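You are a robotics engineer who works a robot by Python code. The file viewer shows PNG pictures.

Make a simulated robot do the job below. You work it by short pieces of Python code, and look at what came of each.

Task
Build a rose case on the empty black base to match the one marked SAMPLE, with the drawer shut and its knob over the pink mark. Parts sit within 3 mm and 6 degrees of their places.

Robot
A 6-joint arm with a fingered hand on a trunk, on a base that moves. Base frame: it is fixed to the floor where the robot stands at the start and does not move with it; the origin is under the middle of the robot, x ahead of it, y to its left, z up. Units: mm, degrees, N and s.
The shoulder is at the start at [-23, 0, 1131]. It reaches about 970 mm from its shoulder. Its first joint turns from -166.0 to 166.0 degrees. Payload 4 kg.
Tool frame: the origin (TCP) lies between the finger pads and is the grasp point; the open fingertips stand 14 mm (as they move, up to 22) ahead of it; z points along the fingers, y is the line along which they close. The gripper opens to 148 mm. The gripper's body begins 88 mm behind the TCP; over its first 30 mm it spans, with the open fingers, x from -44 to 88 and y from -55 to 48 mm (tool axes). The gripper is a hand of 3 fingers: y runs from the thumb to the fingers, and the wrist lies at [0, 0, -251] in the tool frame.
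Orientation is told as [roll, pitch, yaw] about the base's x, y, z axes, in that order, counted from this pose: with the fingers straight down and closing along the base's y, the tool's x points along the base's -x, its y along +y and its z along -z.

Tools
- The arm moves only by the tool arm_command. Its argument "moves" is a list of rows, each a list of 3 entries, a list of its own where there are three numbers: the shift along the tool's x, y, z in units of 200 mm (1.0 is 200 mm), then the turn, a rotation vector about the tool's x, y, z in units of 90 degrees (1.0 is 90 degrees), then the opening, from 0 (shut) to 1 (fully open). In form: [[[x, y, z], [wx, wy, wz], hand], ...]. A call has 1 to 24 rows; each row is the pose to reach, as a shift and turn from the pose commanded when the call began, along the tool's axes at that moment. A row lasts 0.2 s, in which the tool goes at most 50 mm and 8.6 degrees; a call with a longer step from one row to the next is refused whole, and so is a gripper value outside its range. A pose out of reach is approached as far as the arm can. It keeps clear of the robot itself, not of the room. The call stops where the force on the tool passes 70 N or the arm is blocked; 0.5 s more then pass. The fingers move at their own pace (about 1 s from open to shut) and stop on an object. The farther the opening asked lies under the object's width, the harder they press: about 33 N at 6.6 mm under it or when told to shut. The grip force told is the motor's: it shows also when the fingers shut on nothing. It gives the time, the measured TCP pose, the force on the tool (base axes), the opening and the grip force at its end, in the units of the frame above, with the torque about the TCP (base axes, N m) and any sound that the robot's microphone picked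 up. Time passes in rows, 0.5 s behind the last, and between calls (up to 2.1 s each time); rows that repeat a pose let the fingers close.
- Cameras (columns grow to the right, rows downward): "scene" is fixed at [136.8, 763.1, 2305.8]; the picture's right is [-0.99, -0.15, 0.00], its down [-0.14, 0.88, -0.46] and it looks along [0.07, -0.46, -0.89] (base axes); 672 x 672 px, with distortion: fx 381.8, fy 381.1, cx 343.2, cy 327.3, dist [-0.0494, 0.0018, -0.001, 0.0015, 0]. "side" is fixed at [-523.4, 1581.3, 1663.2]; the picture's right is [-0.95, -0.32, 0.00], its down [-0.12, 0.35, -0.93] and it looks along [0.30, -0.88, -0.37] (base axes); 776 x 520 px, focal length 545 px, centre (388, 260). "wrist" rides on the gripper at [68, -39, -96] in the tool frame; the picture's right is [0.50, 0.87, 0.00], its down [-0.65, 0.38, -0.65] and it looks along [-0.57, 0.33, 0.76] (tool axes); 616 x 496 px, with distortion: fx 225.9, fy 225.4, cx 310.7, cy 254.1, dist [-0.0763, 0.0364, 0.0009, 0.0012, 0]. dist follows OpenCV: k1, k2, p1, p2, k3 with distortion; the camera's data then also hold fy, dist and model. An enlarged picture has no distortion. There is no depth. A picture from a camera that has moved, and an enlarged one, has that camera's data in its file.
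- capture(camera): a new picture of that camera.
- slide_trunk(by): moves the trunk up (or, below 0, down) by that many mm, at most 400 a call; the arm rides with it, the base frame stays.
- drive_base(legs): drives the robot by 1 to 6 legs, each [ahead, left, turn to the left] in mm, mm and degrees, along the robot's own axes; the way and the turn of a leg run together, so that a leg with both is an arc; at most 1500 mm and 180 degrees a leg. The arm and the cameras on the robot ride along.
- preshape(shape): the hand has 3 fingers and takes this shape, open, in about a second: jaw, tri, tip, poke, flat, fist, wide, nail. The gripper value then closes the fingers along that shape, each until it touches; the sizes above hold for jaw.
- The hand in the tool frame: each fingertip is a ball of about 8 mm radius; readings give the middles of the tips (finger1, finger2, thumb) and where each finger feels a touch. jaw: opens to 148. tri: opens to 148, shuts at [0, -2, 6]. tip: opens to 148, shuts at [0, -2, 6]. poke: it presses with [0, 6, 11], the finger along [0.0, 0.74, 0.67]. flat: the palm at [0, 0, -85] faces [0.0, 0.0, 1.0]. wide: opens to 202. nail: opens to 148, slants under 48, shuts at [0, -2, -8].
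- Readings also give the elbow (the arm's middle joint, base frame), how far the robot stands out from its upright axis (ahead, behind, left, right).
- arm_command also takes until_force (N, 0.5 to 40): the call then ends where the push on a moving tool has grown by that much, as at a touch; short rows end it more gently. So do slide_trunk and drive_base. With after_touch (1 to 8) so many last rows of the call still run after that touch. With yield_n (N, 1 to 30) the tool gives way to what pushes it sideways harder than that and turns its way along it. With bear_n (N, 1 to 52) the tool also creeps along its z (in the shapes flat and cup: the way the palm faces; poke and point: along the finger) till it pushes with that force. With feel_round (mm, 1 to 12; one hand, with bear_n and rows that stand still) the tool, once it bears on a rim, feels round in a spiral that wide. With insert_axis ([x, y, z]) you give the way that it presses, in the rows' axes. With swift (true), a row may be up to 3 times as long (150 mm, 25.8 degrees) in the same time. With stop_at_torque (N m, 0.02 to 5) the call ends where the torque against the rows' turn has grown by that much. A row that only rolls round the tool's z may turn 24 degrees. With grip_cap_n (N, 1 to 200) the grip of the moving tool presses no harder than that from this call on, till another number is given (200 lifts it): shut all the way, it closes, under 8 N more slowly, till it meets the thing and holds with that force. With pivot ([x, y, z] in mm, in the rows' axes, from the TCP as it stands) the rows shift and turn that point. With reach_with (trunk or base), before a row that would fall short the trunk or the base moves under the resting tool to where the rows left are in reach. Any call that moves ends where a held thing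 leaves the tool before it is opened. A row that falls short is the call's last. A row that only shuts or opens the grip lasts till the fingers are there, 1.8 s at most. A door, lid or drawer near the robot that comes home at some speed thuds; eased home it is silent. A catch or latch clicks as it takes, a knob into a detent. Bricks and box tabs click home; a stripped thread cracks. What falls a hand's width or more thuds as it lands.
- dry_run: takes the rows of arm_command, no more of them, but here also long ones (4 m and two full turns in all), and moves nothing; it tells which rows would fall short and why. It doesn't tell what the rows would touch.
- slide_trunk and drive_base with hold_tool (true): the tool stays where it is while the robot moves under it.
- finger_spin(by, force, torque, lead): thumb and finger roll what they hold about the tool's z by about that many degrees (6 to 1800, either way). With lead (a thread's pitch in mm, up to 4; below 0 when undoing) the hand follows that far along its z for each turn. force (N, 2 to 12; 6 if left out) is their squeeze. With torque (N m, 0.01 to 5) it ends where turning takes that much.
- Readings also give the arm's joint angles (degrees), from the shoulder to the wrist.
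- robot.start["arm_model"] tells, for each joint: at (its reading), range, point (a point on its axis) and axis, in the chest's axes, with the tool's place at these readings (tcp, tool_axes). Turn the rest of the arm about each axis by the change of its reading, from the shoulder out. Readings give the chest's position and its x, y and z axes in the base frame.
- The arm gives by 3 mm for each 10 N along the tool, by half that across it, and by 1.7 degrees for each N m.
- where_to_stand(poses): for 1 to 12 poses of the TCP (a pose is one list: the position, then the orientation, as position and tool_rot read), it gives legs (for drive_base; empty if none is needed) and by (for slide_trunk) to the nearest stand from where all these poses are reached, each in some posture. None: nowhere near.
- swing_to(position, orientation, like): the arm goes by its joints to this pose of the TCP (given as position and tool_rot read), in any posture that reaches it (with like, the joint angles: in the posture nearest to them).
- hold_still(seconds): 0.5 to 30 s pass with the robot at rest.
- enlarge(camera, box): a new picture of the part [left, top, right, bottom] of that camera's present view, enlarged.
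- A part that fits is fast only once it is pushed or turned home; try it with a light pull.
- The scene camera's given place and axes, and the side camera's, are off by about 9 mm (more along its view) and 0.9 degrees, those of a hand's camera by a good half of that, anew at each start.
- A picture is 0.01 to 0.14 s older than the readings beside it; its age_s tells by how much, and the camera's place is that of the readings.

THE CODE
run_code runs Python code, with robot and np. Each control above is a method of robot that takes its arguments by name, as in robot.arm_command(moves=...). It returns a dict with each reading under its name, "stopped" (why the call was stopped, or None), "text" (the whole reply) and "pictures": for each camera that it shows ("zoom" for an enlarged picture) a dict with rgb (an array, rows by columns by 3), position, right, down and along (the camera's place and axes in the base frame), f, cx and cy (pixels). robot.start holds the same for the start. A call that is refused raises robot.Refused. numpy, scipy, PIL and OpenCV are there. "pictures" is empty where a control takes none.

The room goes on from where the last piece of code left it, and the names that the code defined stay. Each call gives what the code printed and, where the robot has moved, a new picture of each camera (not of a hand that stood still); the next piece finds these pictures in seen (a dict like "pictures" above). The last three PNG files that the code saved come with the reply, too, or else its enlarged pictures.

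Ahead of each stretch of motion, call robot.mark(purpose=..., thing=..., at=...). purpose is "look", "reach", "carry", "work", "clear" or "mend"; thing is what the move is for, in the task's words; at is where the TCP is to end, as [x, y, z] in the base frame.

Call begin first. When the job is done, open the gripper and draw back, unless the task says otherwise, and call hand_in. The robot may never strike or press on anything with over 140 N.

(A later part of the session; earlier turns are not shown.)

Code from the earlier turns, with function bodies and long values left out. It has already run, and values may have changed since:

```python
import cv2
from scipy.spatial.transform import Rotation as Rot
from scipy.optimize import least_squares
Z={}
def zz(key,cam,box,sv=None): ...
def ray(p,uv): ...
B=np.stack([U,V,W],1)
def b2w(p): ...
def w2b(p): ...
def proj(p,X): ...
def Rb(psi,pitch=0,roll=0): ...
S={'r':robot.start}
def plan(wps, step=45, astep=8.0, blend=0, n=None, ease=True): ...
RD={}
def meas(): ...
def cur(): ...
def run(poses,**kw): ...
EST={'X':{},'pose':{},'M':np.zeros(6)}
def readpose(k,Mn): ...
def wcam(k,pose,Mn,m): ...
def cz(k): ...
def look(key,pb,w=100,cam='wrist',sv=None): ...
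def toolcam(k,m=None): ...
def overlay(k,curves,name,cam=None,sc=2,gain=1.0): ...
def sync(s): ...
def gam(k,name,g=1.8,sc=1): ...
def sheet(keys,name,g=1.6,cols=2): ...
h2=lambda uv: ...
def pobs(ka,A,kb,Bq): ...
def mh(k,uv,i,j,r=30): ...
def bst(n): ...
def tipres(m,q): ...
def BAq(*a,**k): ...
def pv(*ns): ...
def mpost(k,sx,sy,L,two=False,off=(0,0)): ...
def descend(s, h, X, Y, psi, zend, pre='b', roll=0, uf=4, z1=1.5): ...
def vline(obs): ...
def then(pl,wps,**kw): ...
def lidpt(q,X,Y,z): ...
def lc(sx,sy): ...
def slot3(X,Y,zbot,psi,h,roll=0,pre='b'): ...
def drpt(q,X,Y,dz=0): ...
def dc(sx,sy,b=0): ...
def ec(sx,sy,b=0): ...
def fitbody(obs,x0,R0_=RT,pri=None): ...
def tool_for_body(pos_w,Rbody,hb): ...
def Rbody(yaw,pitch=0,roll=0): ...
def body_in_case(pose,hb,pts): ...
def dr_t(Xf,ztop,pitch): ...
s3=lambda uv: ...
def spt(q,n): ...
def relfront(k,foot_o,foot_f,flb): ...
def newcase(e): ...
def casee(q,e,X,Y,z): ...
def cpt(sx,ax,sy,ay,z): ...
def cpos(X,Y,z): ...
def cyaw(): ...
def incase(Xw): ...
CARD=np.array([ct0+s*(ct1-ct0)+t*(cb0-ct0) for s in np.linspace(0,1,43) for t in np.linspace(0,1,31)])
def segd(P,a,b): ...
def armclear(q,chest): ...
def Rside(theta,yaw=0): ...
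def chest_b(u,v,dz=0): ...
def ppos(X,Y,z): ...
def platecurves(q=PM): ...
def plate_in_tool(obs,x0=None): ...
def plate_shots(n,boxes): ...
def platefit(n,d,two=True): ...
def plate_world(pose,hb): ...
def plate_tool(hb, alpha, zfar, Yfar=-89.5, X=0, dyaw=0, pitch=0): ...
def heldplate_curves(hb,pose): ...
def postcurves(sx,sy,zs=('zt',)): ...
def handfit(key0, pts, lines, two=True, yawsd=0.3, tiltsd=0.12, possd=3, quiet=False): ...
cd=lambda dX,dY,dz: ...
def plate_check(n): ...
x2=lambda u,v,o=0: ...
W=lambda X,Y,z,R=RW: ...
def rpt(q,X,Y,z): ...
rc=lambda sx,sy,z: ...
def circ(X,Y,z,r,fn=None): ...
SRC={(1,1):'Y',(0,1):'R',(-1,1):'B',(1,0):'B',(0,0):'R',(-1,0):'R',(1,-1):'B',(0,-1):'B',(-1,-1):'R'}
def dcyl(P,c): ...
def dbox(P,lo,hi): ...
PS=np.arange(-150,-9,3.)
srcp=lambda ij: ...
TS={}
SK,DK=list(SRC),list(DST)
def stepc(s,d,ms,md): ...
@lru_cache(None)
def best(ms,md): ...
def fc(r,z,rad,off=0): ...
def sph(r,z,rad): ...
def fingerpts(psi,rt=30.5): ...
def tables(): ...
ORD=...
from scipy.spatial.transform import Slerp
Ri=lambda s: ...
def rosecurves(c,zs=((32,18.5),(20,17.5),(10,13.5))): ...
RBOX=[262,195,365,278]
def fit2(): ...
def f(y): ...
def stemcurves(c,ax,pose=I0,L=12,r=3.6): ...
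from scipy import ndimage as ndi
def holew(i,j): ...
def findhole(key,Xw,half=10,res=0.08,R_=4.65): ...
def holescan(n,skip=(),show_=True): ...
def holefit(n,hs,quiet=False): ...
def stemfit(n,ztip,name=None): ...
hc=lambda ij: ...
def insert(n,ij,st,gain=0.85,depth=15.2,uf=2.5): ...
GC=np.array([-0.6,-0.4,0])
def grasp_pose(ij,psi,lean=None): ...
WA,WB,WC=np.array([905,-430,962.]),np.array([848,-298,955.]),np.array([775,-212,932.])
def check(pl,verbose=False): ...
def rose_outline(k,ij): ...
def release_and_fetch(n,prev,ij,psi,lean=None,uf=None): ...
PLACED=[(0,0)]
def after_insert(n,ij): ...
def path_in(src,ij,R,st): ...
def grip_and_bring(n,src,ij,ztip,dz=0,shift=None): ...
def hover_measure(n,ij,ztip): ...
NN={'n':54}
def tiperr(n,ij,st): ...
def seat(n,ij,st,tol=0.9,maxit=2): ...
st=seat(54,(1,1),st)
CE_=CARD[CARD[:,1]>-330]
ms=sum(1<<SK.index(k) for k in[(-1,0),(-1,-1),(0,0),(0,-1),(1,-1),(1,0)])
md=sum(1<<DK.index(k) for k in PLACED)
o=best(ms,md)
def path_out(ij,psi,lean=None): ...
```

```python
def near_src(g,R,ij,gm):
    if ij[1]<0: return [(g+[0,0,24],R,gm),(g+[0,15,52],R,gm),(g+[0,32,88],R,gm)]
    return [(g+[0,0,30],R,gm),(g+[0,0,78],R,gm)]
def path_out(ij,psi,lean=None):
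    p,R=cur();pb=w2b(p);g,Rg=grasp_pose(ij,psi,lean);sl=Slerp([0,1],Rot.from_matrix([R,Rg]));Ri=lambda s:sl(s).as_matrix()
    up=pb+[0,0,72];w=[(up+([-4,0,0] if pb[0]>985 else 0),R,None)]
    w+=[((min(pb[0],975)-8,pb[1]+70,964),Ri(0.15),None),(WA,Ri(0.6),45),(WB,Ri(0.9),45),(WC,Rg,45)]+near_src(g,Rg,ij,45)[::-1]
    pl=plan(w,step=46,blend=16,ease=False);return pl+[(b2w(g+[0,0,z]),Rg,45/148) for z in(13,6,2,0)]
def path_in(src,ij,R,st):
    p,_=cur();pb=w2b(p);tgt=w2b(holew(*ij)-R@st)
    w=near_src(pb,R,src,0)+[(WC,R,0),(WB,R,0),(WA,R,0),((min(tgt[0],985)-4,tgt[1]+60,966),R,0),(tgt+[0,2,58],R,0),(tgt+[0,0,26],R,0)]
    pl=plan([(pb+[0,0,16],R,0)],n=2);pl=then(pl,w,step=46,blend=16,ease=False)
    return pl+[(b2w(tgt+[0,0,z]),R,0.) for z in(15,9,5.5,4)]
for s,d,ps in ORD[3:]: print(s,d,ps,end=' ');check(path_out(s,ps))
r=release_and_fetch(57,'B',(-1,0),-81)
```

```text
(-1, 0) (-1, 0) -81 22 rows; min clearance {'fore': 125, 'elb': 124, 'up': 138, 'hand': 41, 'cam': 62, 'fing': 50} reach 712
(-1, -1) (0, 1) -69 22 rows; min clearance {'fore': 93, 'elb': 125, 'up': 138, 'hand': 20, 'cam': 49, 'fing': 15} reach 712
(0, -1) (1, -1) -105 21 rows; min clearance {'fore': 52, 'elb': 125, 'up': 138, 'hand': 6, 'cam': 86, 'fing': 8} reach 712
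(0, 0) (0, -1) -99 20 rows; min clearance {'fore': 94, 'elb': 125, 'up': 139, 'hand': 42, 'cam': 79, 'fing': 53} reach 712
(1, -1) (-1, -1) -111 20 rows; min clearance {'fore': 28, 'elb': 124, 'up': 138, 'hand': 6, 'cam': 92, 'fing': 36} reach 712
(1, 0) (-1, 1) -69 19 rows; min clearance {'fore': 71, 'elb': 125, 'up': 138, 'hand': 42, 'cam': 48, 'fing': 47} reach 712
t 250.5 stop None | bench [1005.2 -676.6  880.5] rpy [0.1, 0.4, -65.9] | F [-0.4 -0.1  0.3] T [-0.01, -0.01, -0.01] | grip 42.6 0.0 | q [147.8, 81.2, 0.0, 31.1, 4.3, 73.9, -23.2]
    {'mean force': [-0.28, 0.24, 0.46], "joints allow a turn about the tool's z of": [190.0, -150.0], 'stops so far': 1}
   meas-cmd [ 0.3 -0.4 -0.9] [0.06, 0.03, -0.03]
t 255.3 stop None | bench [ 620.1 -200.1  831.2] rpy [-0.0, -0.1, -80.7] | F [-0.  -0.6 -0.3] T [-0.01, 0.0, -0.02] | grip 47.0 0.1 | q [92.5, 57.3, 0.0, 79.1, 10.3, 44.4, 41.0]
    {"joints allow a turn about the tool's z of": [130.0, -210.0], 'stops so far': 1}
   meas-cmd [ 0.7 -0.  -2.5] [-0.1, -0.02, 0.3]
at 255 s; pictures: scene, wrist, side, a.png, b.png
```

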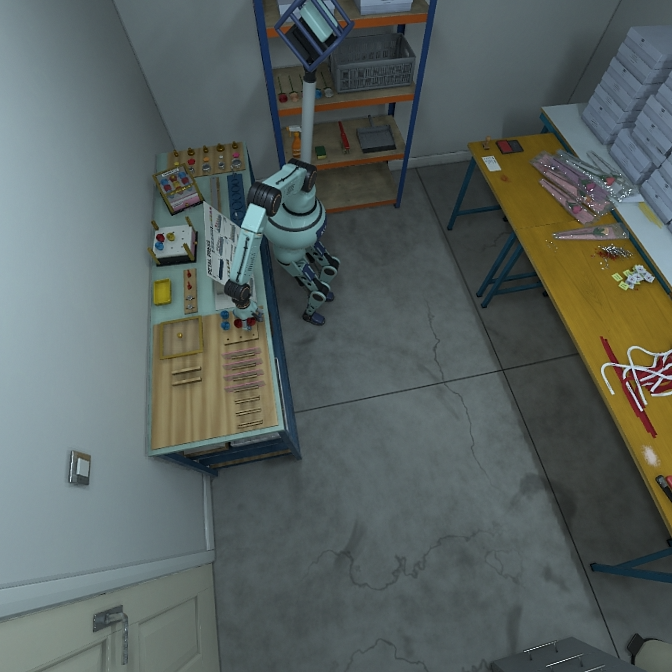

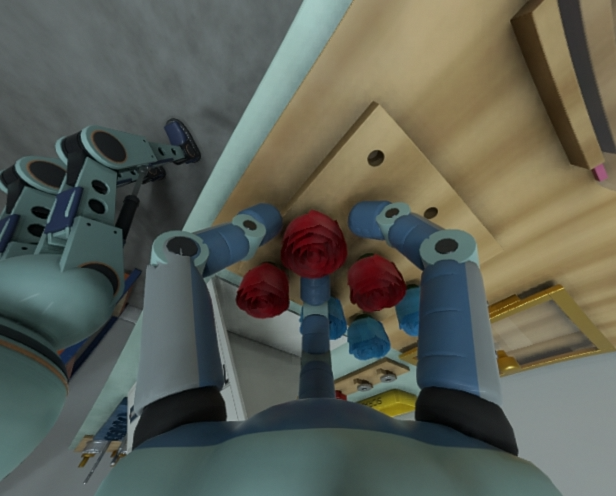

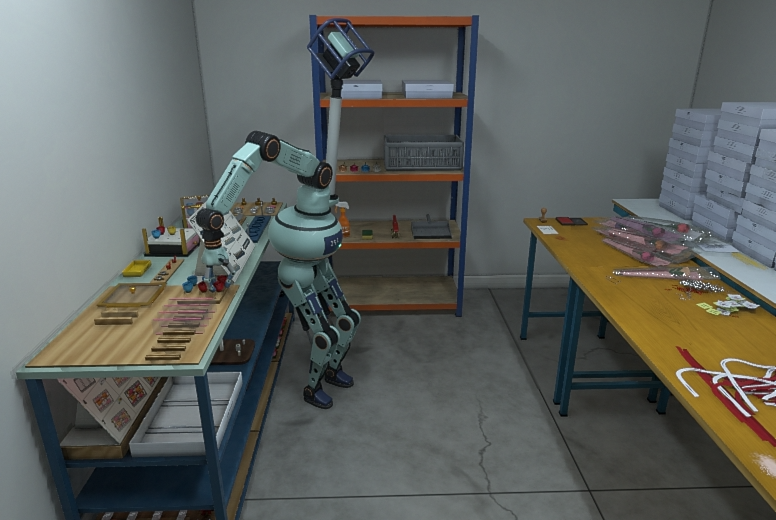

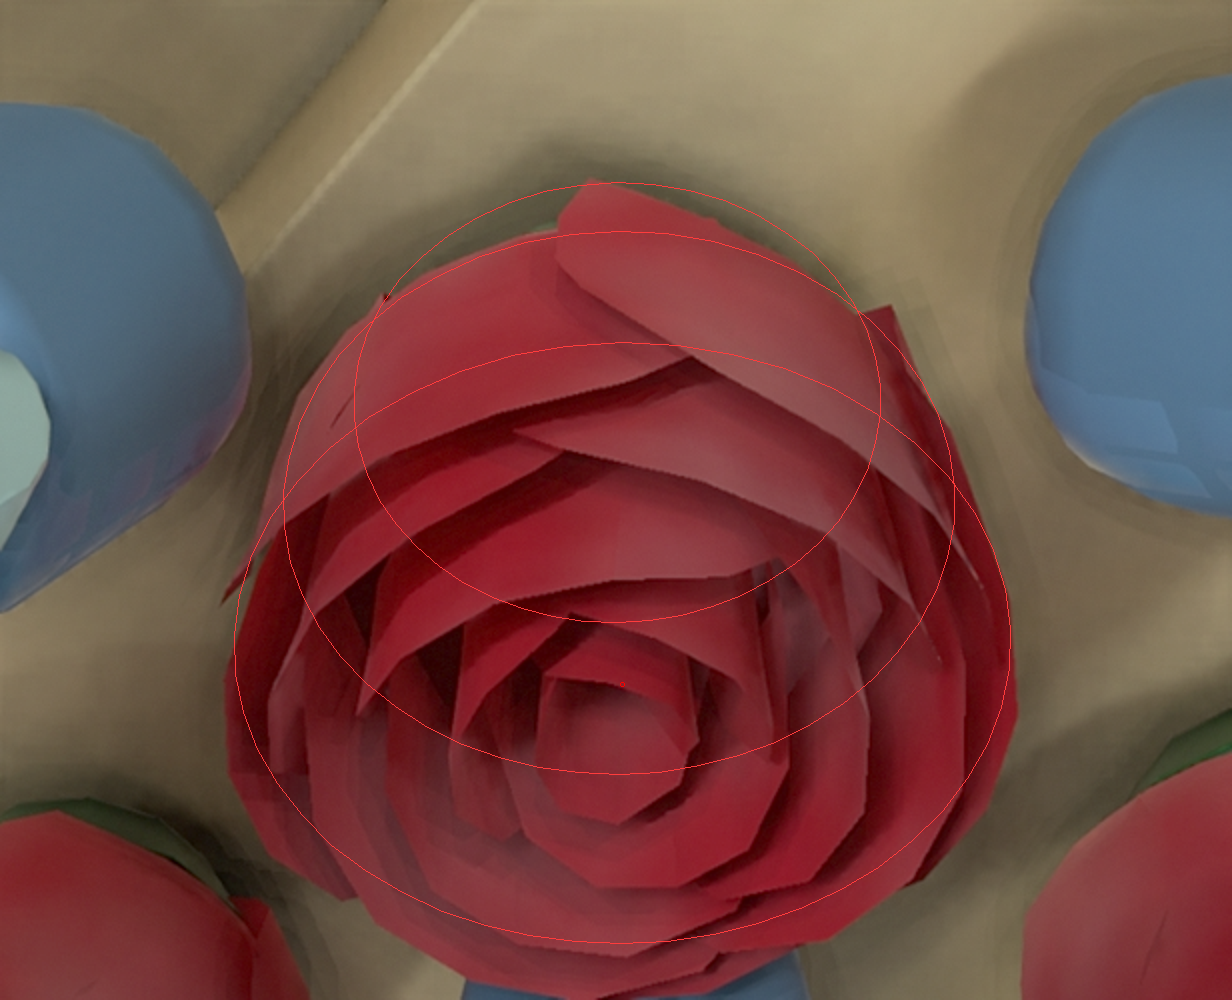

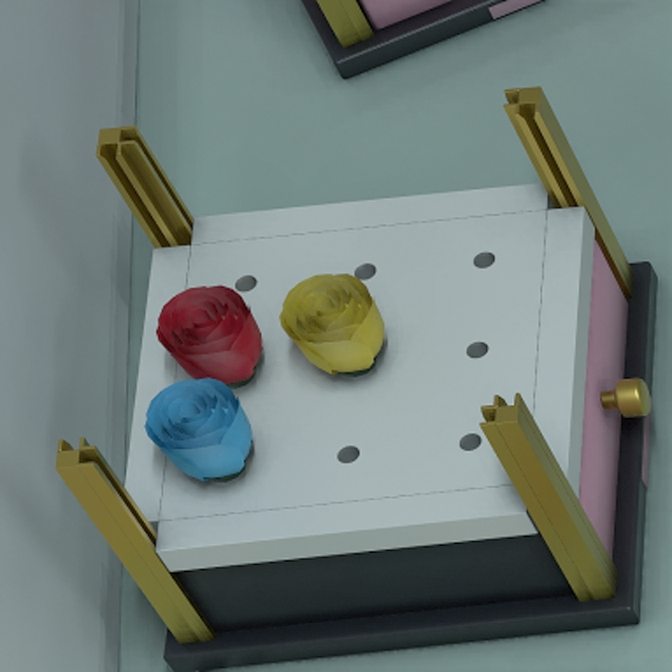

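```python
def findhole2(key,Xw,half=10,res=0.08,R_=4.6):
    cam=cz(key);g=np.arange(-half,half,res);U,V=np.meshgrid(g,g)
    P=Xw+(np.stack([U.ravel(),V.ravel(),0*U.ravel()],1))@B.T;uv=proj(cam,P).astype(np.float32)
    im=cv2.remap(np.asarray(Z[key]['rgb']),uv[:,0].reshape(U.shape),uv[:,1].reshape(U.shape),cv2.INTER_LINEAR).astype(float)
    gr=ndi.gaussian_filter(im.mean(2),1.0);bad=((im[...,2]>im[...,0]*1.0+2)|(im[...,0]>1.6*im[...,1]+8)).astype(float)
    k=(np.hypot(*np.meshgrid(*[np.arange(-58,59)*res]*2))<R_).astype(float);sc=cv2.filter2D(gr+60*bad,-1,k/k.sum(),borderType=cv2.BORDER_REPLICATE)
    sc[np.hypot(U,V)>5]=1e9;iy,ix=np.unravel_index(sc.argmin(),sc.shape);c=np.array([g[ix],g[iy]])
    for it in range(2):
        an=np.linspace(0,2*np.pi,72,endpoint=False);rr=np.arange(R_-1.0,R_+1.0,0.04)
        xs=(c[0]+np.outer(np.cos(an),rr)+half)/res;ys=(c[1]+np.outer(np.sin(an),rr)+half)/res
        pr=ndi.map_coordinates(gr,[ys,xs],order=1,mode='nearest');st=ndi.map_coordinates(bad,[ys,xs],order=1,mode='nearest').max(1)
        d=ndi.gaussian_filter1d(pr,2.5,axis=1,order=1);m=d.argmax(1);ok=(d.max(1)>0.3)&(st<0.5)&(m>1)&(m<len(rr)-2)
        if ok.sum()<20: return None
        E=(c+np.stack([np.cos(an),np.sin(an)],1)*rr[m][:,None])[ok]
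        s=least_squares(lambda x:np.r_[np.hypot(*(E-x[:2]).T)-x[2],(x[2]-R_)*1.0],[*c,R_],loss='soft_l1',f_scale=0.08);c=s.x[:2]
    return dict(d=c,r=s.x[2],n=int((abs(s.fun[:-1])<0.2).sum()),uv=proj(cam,Xw+B@[c[0],c[1],0])[0])
def blockfit(n,empty,src):
    hs={};p,R=meas()
    for ij in empty:
        Xw=b2w(srcp(ij));dv=R.T@(Xw-p-R@np.array([71,-43,-101.]));dv/=np.linalg.norm(dv)
        if dv@np.array([-.57,.33,.76])<0.72: continue
        k='w%d_b%d%d'%(n,ij[0]+1,ij[1]+1);look(k,srcp(ij));h=findhole2(k,Xw);print(ij,None if h is None else (np.round(h['d'],2).tolist(),round(h['r'],2),h['n']))
        if h and h['n']>=32: hs[ij]=(k,h)
    rp=readpose(list(hs.values())[0][0],EST['Mn'])
    pose=lambda x:(rp[0]+B@x[:3],Rot.from_rotvec(B@np.radians(x[3:])).as_matrix()@rp[1])
    res=lambda x:np.concatenate([proj(wcam(k,pose(x),EST['Mn'],EST['M']),b2w(srcp(ij)))[0]-h['uv'] for ij,(k,h) in hs.items()])
    s=least_squares(lambda x:np.r_[res(x)/0.8,x/[2,2,.7,.1,.1,.15]],np.zeros(6));po=pose(s.x)
    seat_=po[1].T@(b2w(srcp(src))-po[0]);print('hand vs reading',np.round(s.x,2).tolist(),'res',res(s.x),'seat in tool',np.round(seat_,2).tolist());return seat_
def flowfit(kp,kq,seat_,name=None):
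    cam=toolcam(kp);cq=toolcam(kq)
    def prep(k):
        a=np.asarray(Z[k]['rgb']).astype(np.float32).sum(2)+12;l=np.log(a);l=cv2.GaussianBlur(l,(0,0),0.9)-cv2.GaussianBlur(l,(0,0),7);return np.clip(128+l*420,0,255).astype(np.uint8)
    A,Q=prep(kp),prep(kq)
    def hit(uv):
        o,d=ray(cam,uv);ts=np.arange(90,175,0.1);P=o+np.outer(ts/np.linalg.norm(d),d);h=seat_[2]-P[:,2];r=np.hypot(*(P[:,:2]-seat_[:2]).T)
        ins=(h<33)&(h>6)&(r<np.interp(h,[6,12,20,32],[13,17.5,18.5,19.5]));return P[ins.argmax()] if ins.any() else None
    mask=np.zeros(A.shape,np.uint8);mask[60:480,150:470]=255
    for c in((40,170),(585,165)): cv2.circle(mask,c,165,0,-1)
    pts=cv2.goodFeaturesToTrack(A,160,0.02,9,mask=mask,blockSize=7).reshape(-1,2);X=[hit(u) for u in pts];ok=[x is not None for x in X];pts=pts[ok];X=np.array([x for x in X if x is not None])
    lk=dict(winSize=(25,25),maxLevel=3,criteria=(3,40,0.01));y=np.zeros(6);c0=seat_-[0,0,25]
    mv=lambda y,P:c0+y[:3]+(P-c0)@Rot.from_rotvec(np.radians(y[3:])).as_matrix().T
    for it in range(3):
        g=proj(cq,mv(y,X)).astype(np.float32)
        q,s1,_=cv2.calcOpticalFlowPyrLK(A,Q,pts.astype(np.float32),g.copy(),flags=cv2.OPTFLOW_USE_INITIAL_FLOW,**{**lk,'maxLevel':3 if it==0 else 1,'winSize':(31,31) if it==0 else (17,17)})
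        b,s2,_=cv2.calcOpticalFlowPyrLK(Q,A,q,pts.astype(np.float32).copy(),flags=cv2.OPTFLOW_USE_INITIAL_FLOW,**{**lk,'maxLevel':1,'winSize':(17,17)})
        g_=(s1.ravel()>0)&(np.linalg.norm(b-pts,axis=1)<(2 if it==0 else 0.7))
        s=least_squares(lambda y:np.r_[(proj(cq,mv(y,X[g_]))-q[g_]).ravel(),y/[3,3,2,5,5,8]],y,loss='cauchy',f_scale=0.8 if it else 2);y=s.x
    e=np.linalg.norm(s.fun[:-6].reshape(-1,2),axis=1);tip=mv(y,seat_+[0,0,13.3])
    print('flow: n',int(g_.sum()),'inl',int((e<1.5).sum()),'low pts',int(((seat_[2]-X[g_][:,2]<25)&(e<1.5)).sum()),'motion',np.round(y,2).tolist(),'-> tip',np.round(tip,2).tolist());return tip
# check on the two earlier roses whose stems were seen: yellow (0.45,0.4), red (-0.9,-0.8)
flowfit('w43_r','w45_r',np.array([0.5,0.8,31.]));flowfit('w49_r','w51_r',np.array([-0.5,-0.5,31.5]))
seat57=blockfit(57,[(-1,1),(0,1),(1,1)],(-1,0))
```

```text
flow: n 65 inl 29 low pts 0 motion [-1.85, -0.36, -1.95, -0.53, 2.59, 2.28] -> tip [0.37, 0.82, 42.31]
flow: n 63 inl 24 low pts 0 motion [-0.98, -0.35, -2.45, 1.39, 1.81, -1.31] -> tip [-0.29, -1.8, 42.32]
(-1, 1) ([0.13, -0.03], np.float64(4.67), 72)
(0, 1) ([0.26, 0.05], np.float64(4.65), 67)
(1, 1) None
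hand vs reading [-0.09, 0.01, -0.23, -0.0, 0.01, -0.06] res [ 0.2 -0.1 -0.2  0. ] seat in tool [-0.94, -0.68, 28.52]
at 255 s; pictures: 788_zoom.png, 790_zoom.png, 792_zoom.png
```

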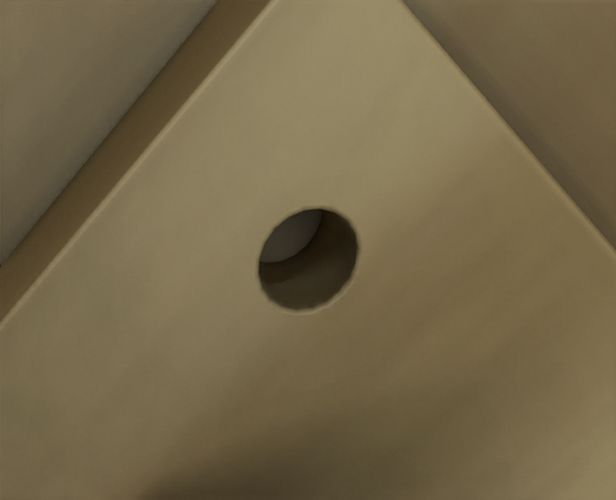

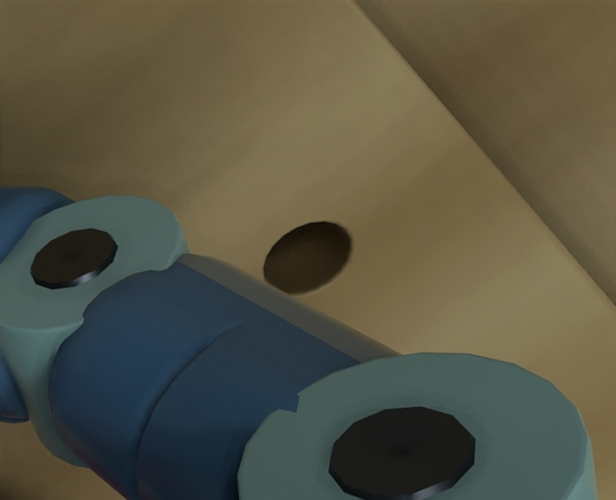

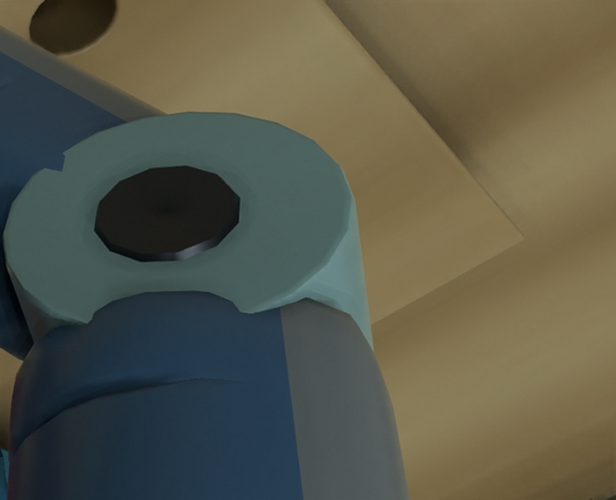

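```python
st=grip_and_bring(58,(-1,0),(-1,0),40.3)
RD['w58_r']=S['r'];zz('w58_r','wrist',RBOX);gam('w58_r','b.png',1.4,2)
flowfit('w57_r','w58_r',seat57)
look('d_r58',w2b(holew(-1,0))+[0,0,10],w=30,cam='side');look('s_r58',w2b(holew(-1,0))+[0,0,10],w=22,cam='scene');sheet(['d_r58','s_r58'],'c.png',1.6)
```

```text
t 256.8 stop None | bench [ 620.  -200.1  831.4] rpy [-0.0, -0.1, -80.7] | F [-0.2  0.5 -0.5] T [0.01, -0.01, -0.02] | grip 33.4 10.5 | q [92.5, 57.2, 0.0, 79.1, 10.2, 44.4, 41.1]
    {'mean force': [-0.17, 0.03, 0.11], 'touch': [[14.5, 7.5, 5.0], [-15.3, 7.1, 5.3], [-0.4, -19.7, 5.5]], "joints allow a turn about the tool's z of": [130.0, -210.0], 'stops so far': 1}
   meas-cmd [ 0.6 -0.  -2.3] [-0.1, -0.02, 0.3]
24 rows; min clearance {'fore': 126, 'elb': 189, 'up': 236, 'hand': 41, 'cam': 64, 'fing': 49} reach 691
t 261.9 stop None | bench [ 901.2 -717.2  892.7] rpy [-0.1, -0.3, -81.1] | F [ 0.6  0.2 -0.2] T [-0.01, 0.01, -0.01] | grip 33.6 10.0 | q [151.2, 58.2, 0.0, 77.2, 4.2, 51.1, -12.6]
    {'touch': [[14.5, 8.6, 4.7], [-14.9, 7.8, 5.8], [0.2, -18.1, 5.2]], "joints allow a turn about the tool's z of": [180.0, -160.0], 'stops so far': 1}
   meas-cmd [-1.2 -0.1 -2.1] [-0.31, 0.05, -0.1]
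no stem seen
target hole ([-2.76, 3.98], np.float64(4.62), 14)
holes [(-1, -1), (-1, 1), (0, 1), (1, -1)] hand vs reading [0.43, -0.28, 1.05, 0.04, -0.02, -0.12] sd [0.11, 0.09, 0.18] res [-0.5 -0.2  0.   0.   0.3  0.3  0.2 -0.1]
flow: n 44 inl 26 low pts 0 motion [-0.52, 0.46, 0.34, -1.35, -0.74, 1.62] -> tip [-1.96, 0.67, 42.15]
c.png ['d_r58', 's_r58'] tile 776 672
at 262 s; pictures: scene, wrist, side, a.png, b.png, c.png
```

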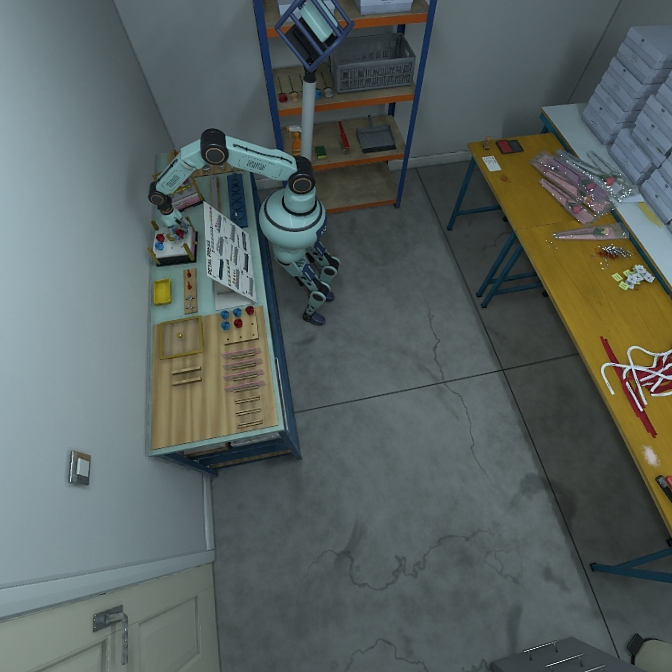

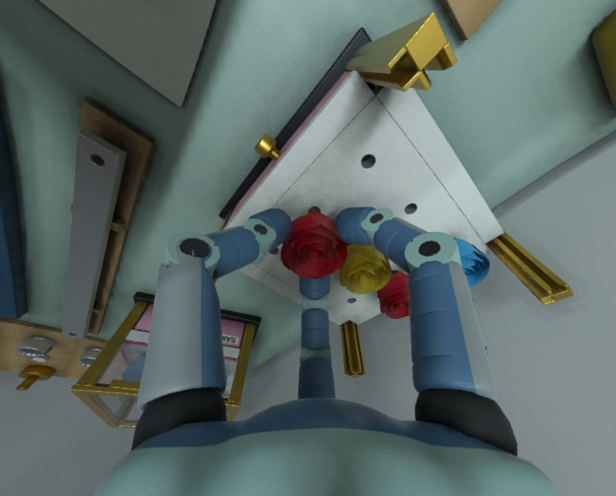

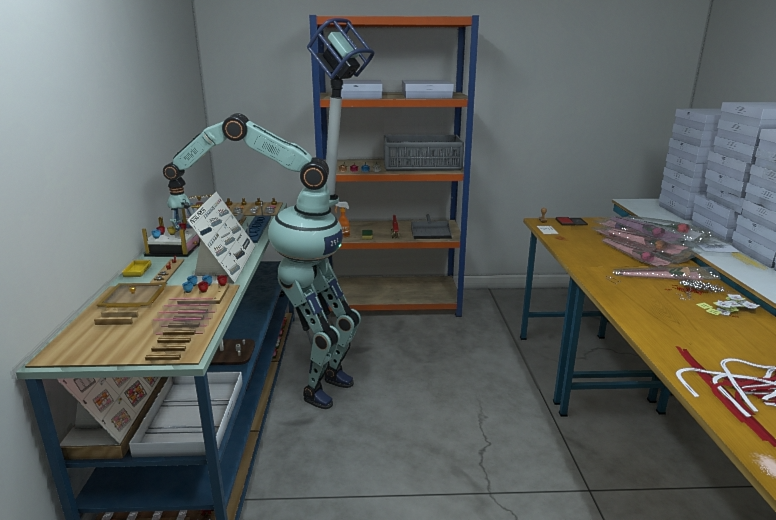

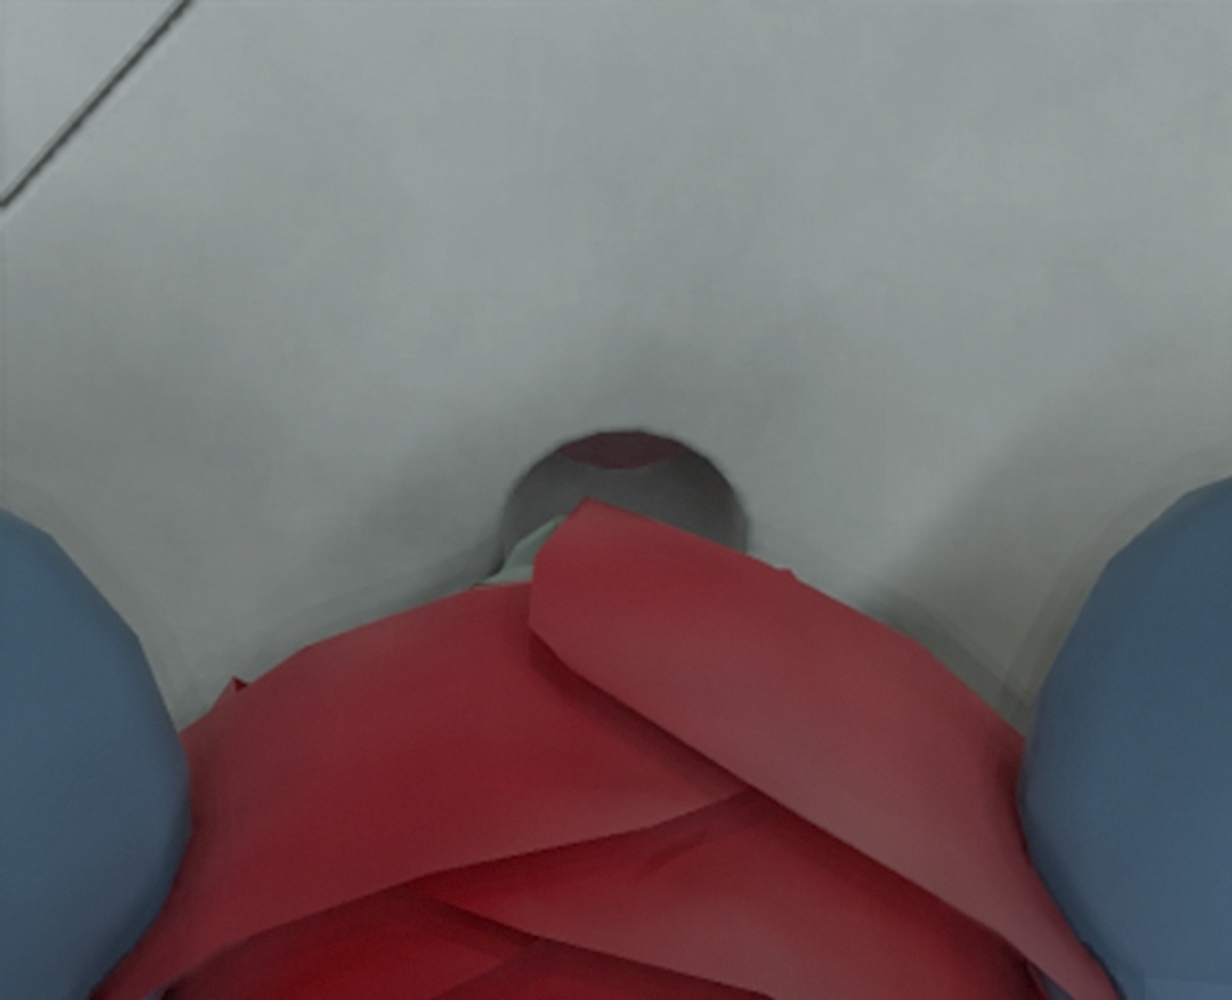

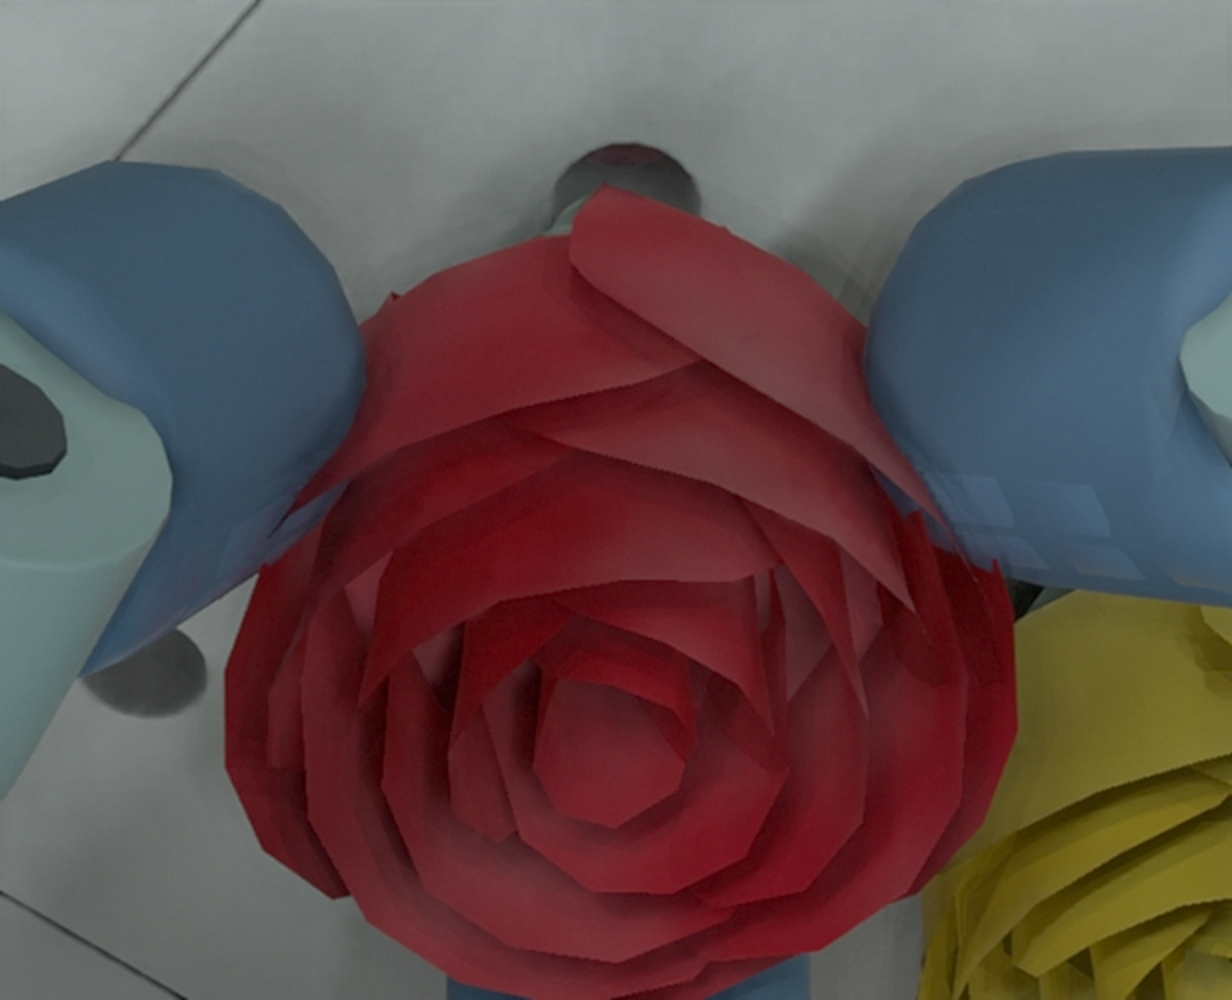

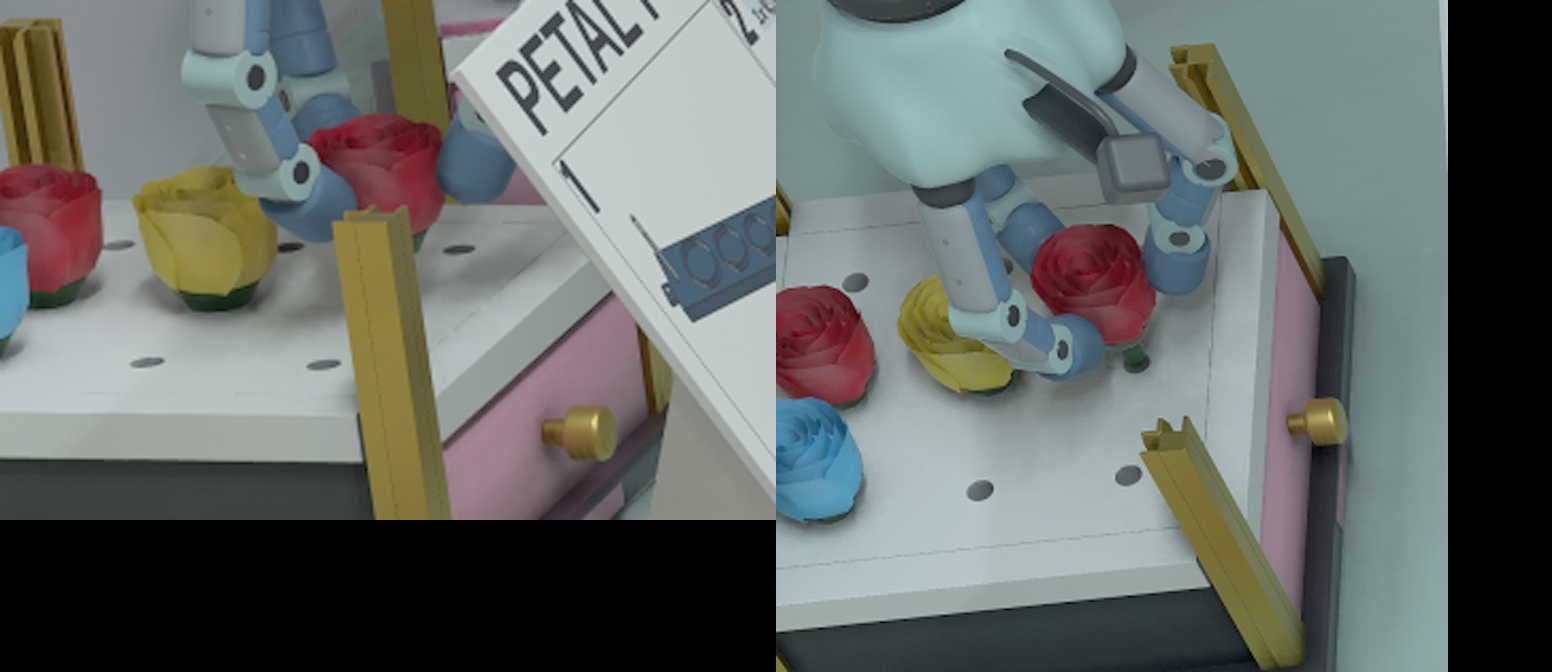

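```python
def stem_manual(n,pts,ztip,prior,sd=0.7):
    k='w%d_st'%n;cam=toolcam(k);E=np.array([(lambda o,d:o+d*((ztip-1-o[2])/d[2]))(*ray(cam,h2(e)))[:2] for e in pts])
    s=least_squares(lambda x:np.r_[(np.hypot(*(E-x).T)-4.0)/0.12,(x-np.array(prior[:2]))/sd],prior[:2]);print('stem',np.round(s.x,2).tolist(),s.fun);return np.array([*s.x,ztip])
def showtip(n,ij,st):
    po=EST['pose']['w%d'%n];print('tip - hole',tiperr(n,ij,st));overlay('w%d_st'%n,[hc(ij)]+stemcurves(st-[0,0,14],[0,0,1],po,L=14,r=4)[2:3],'a.png',gain=1.5)
st=stem_manual(58,[(502,567),(515,543),(558,515)],41.7,seat57+[-0.3,0.5,0]);showtip(58,(-1,0),st)
```

```text
stem [-1.38, 0.12] [-0.3  0.4 -0.2 -0.2  0.4]
tip - hole [-0.1 -1.1  2.1]
at 262 s; pictures: a.png
```

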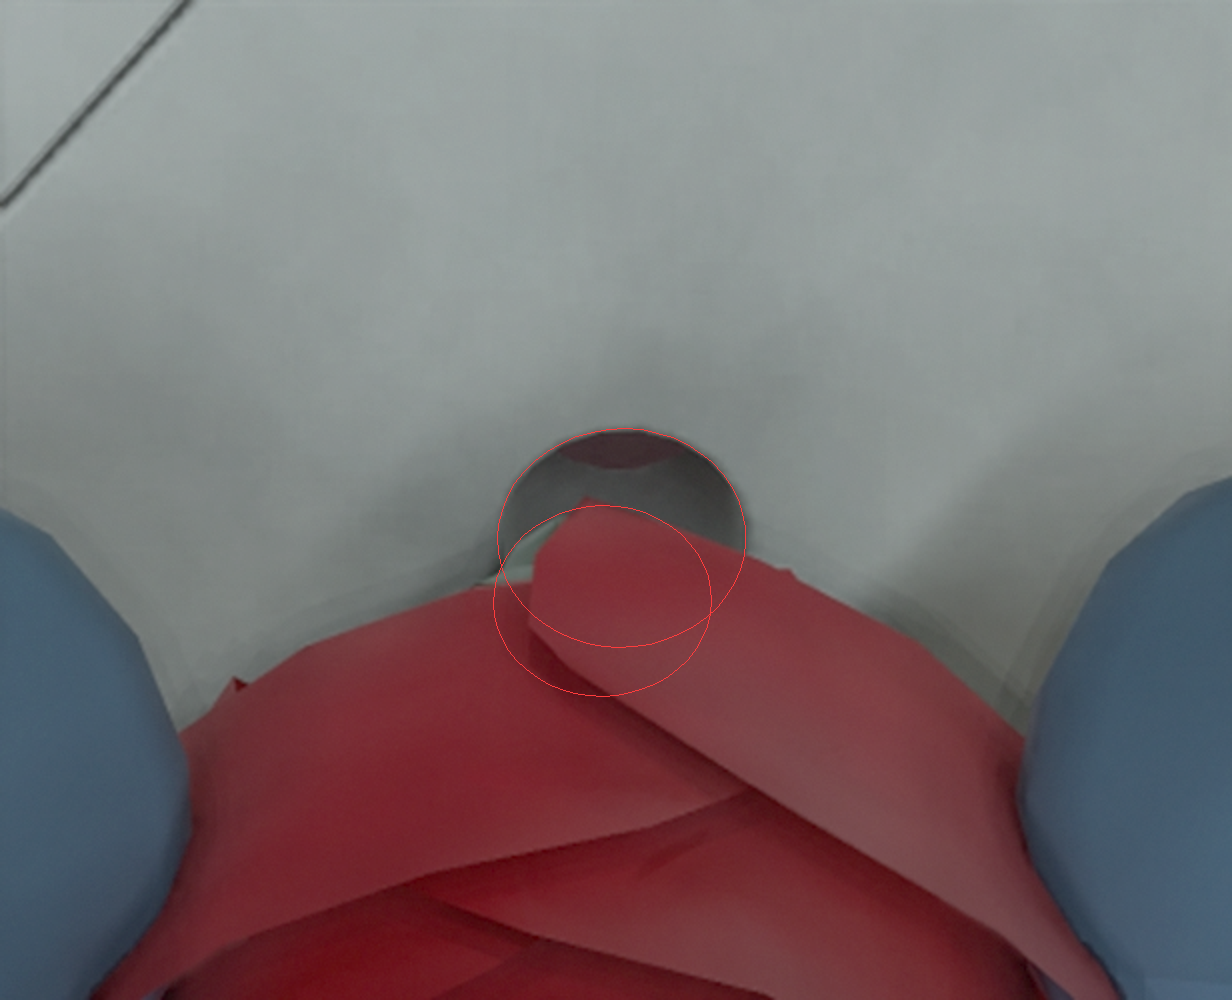

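```python
def seat(n,ij,st,tol=0.75,maxit=2,fixed=False):
    for it in range(maxit):
        e=tiperr(n,ij,st)
        if np.hypot(*e[:2])<tol: break
        sync('w%d'%n);p,R=cur();pb=w2b(p);d=np.array([-e[0]*0.9,-e[1]*0.9,min(0,1.8-e[2])])
        r=run([(b2w(pb+d*s),R,0.) for s in(0.7,1)],until_force=2.5)
        n+=1;s2=hover_measure(n,ij,st[2]);NN['n']=n
        if not fixed and s2 is not None: st=s2
        if 'w%d'%n not in EST['pose']: return None
        print('  now',tiperr(n,ij,st))
    e=tiperr(n,ij,st)
    if np.hypot(*e[:2])>1.2: print('still off');return st
    sync('w%d'%n);p,R=cur();pb=w2b(p);c=-0.85*np.array([e[0],e[1],0])
    pl=[(b2w(pb+c+[0,0,min(0,1.5-e[2])]),R,0.)];pl=then(pl,[(pb+c+[0,0,-e[2]-15.2],R,0)],n=5,ease=False)
    z1=RD['w%d_st'%n]['position'][2];r=run(pl,until_force=2.5);sank=z1-r['position'][2]-e[2];print('sank',round(sank,1))
    NN['n']=n+1;after_insert(n+1,ij)
    if sank>11: PLACED.append(ij);S['cmd']=readpose('w%d_r'%(n+1),EST['Mn'])
    return st
st=seat(58,(-1,0),st,fixed=True);print(NN,PLACED)
```

```text
t 262.4 stop None | bench [ 902.4 -718.   893.8] rpy [-0.1, -0.3, -81.1] | F [-0.2 -0.3  0. ] T [0.01, -0.03, 0.01] | grip 33.6 10.0 | q [151.1, 58.2, 0.0, 77.2, 4.2, 51.1, -12.5]
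    {'touch': [[13.8, 8.2, 4.7], [-14.5, 7.8, 4.7], [-0.1, -18.3, 5.2]], "joints allow a turn about the tool's z of": [180.0, -160.0], 'stops so far': 1}
   meas-cmd [ 0.5 -1.8 -0.2] [-0.07, 0.0, 0.14]
no stem seen
target hole None
holes [(-1, -1), (-1, 1), (0, 1), (1, -1)] hand vs reading [0.24, 0.45, -0.23, 0.06, -0.01, -0.09] sd [0.11, 0.09, 0.18] res [-0.4 -0.5 -0.   0.3  0.2  0.1  0.3 -0.1]
  now [ 0.1 -0.5  1.7]
t 264.7 stop stopped in row 6: the force on the tool changed by as much as was asked; the commanded pose now lies on the row's line, as far along as the tool got | bench [ 901.5 -716.1  878.6] rpy [-0.1, -0.3, -81.1] | F [-0.5 -0.3  1. ] T [-0.01, 0.0, -0.02] | grip 33.7 10.0 | q [150.9, 59.6, 0.0, 77.1, 4.3, 49.7, -12.5]
    {'touch': [[13.8, 8.0, 4.8], [-15.5, 7.9, 5.0], [0.4, -17.2, 5.0]], "joints allow a turn about the tool's z of": [180.0, -160.0], 'stops so far': 1, 'stopped in row 6': "the force on the tool changed by as much as was asked; the commanded pose now lies on the row's line, as far along as the tool got"}
sank 13.5
a.png ['w60_r', 'd_r60'] tile 776 520
{'n': 60} [(0, 0), (1, 0), (1, 1), (-1, 0)]
at 265 s; pictures: scene, wrist, side, a.png
```

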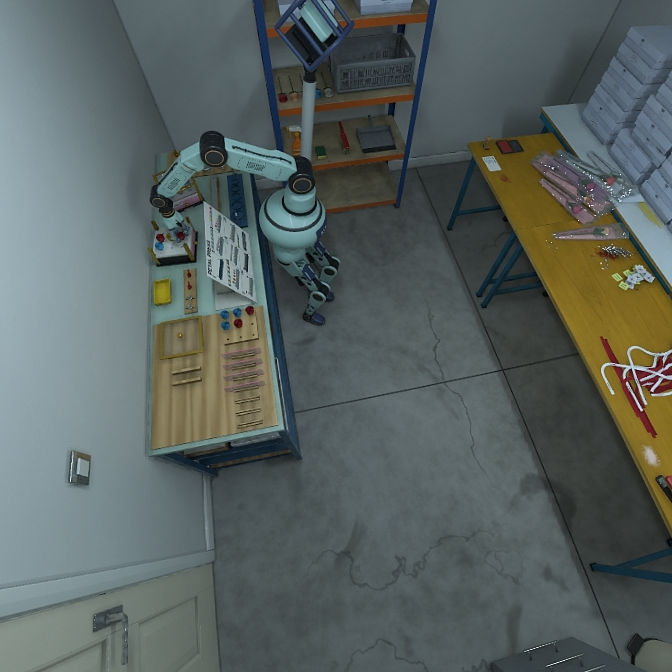

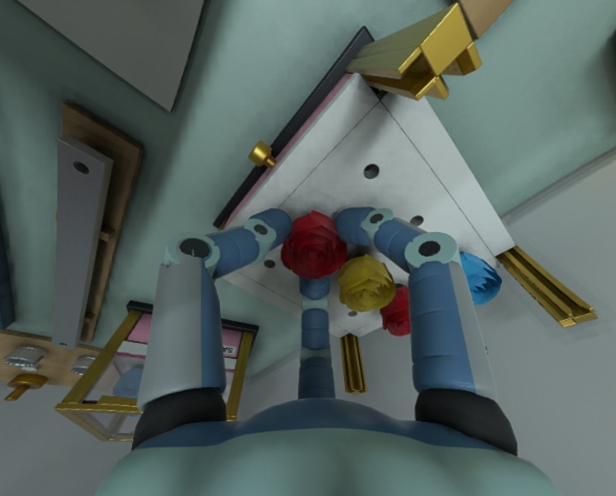

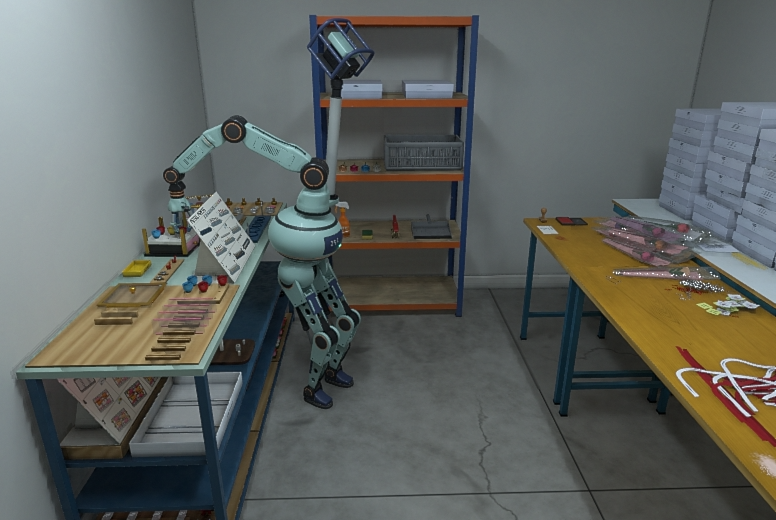

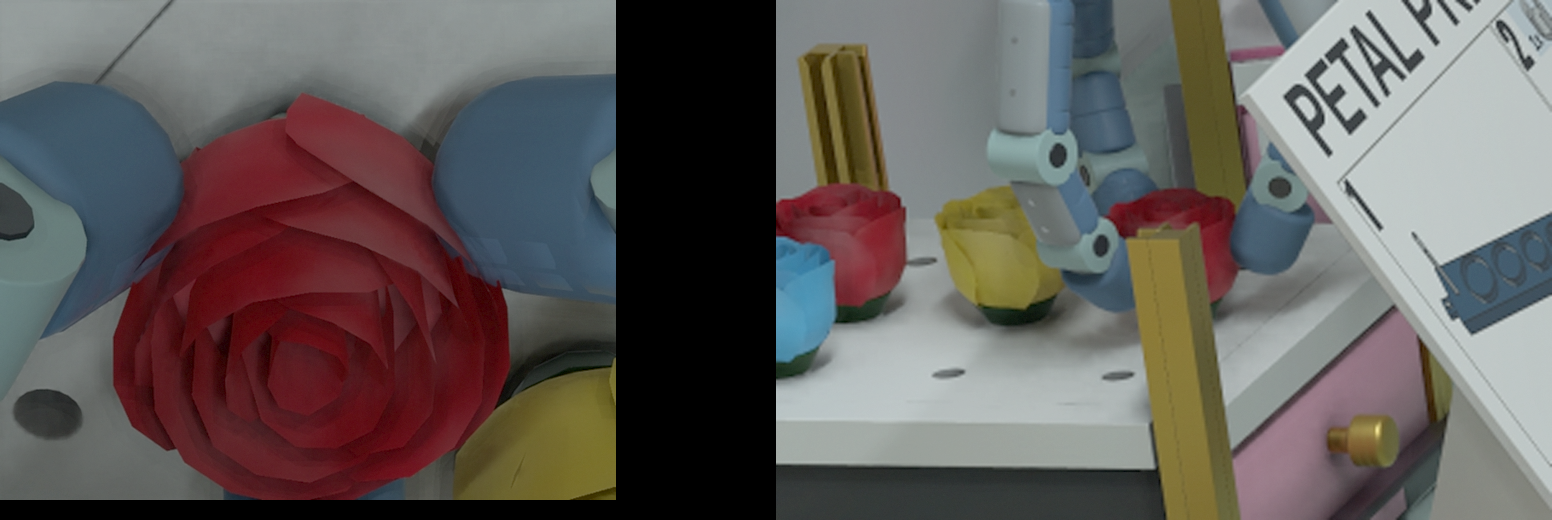

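```python
def grasp_pose(ij,psi,lean=None):
    R=Rb(psi);return w2b(b2w(srcp(ij)+[0,0,26.3])-R@(GC+[0,0,6])),R
EMPTY=[(1,1),(0,1),(-1,1),(-1,0)]
def fetch(prev,ij,psi,uf=None):
    n=NN['n']+1;NN['n']=n;release_and_fetch(n,prev,ij,psi,uf=uf);s=blockfit(n,EMPTY,ij);p,R=meas()
    print('shift to centre',w2b(R@(s-GC-[0,0,32])));return s
seat_=fetch('R',(-1,-1),-69)
```

```text
t 265.8 stop None | bench [ 901.6 -716.1  878.3] rpy [-0.1, -0.3, -81.1] | F [ 0.1 -0.4  0.2] T [-0.02, -0.02, 0.02] | grip 42.6 0.2 | q [150.9, 59.7, 0.0, 77.2, 4.3, 49.6, -12.5]
    {'mean force': [-0.07, -0.03, 0.15], "joints allow a turn about the tool's z of": [180.0, -160.0], 'stops so far': 1}
   meas-cmd [ 0.4 -0.5 -0.2] [-0.03, -0.02, 0.04]
t 270.7 stop None | bench [ 618.1 -257.5  835.7] rpy [0.0, 0.0, -68.8] | F [-0.1 -0.4  0.4] T [-0.03, 0.01, 0.0] | grip 43.9 0.0 | q [95.7, 51.6, 0.0, 91.7, 11.7, 38.0, 24.1]
    {"joints allow a turn about the tool's z of": [150.0, -190.0], 'stops so far': 1}
   meas-cmd [-1.  -1.4  0.7] [0.0, 0.0, 0.2]
(1, 1) ([-2.56, -0.68], np.float64(4.57), 72)
(0, 1) ([-1.79, -0.68], np.float64(4.61), 72)
(-1, 0) ([-1.1, -0.03], np.float64(4.61), 72)
hand vs reading [0.38, -0.05, 1.34, 0.06, -0.06, -0.01] res [ 0.   0.3  0.2 -0.2 -0.2  0. ] seat in tool [-0.04, 0.47, 34.15]
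shift to centre [ 0.6  0.8 -2.2]
at 271 s; pictures: scene, wrist, side, a.png, b.png
```

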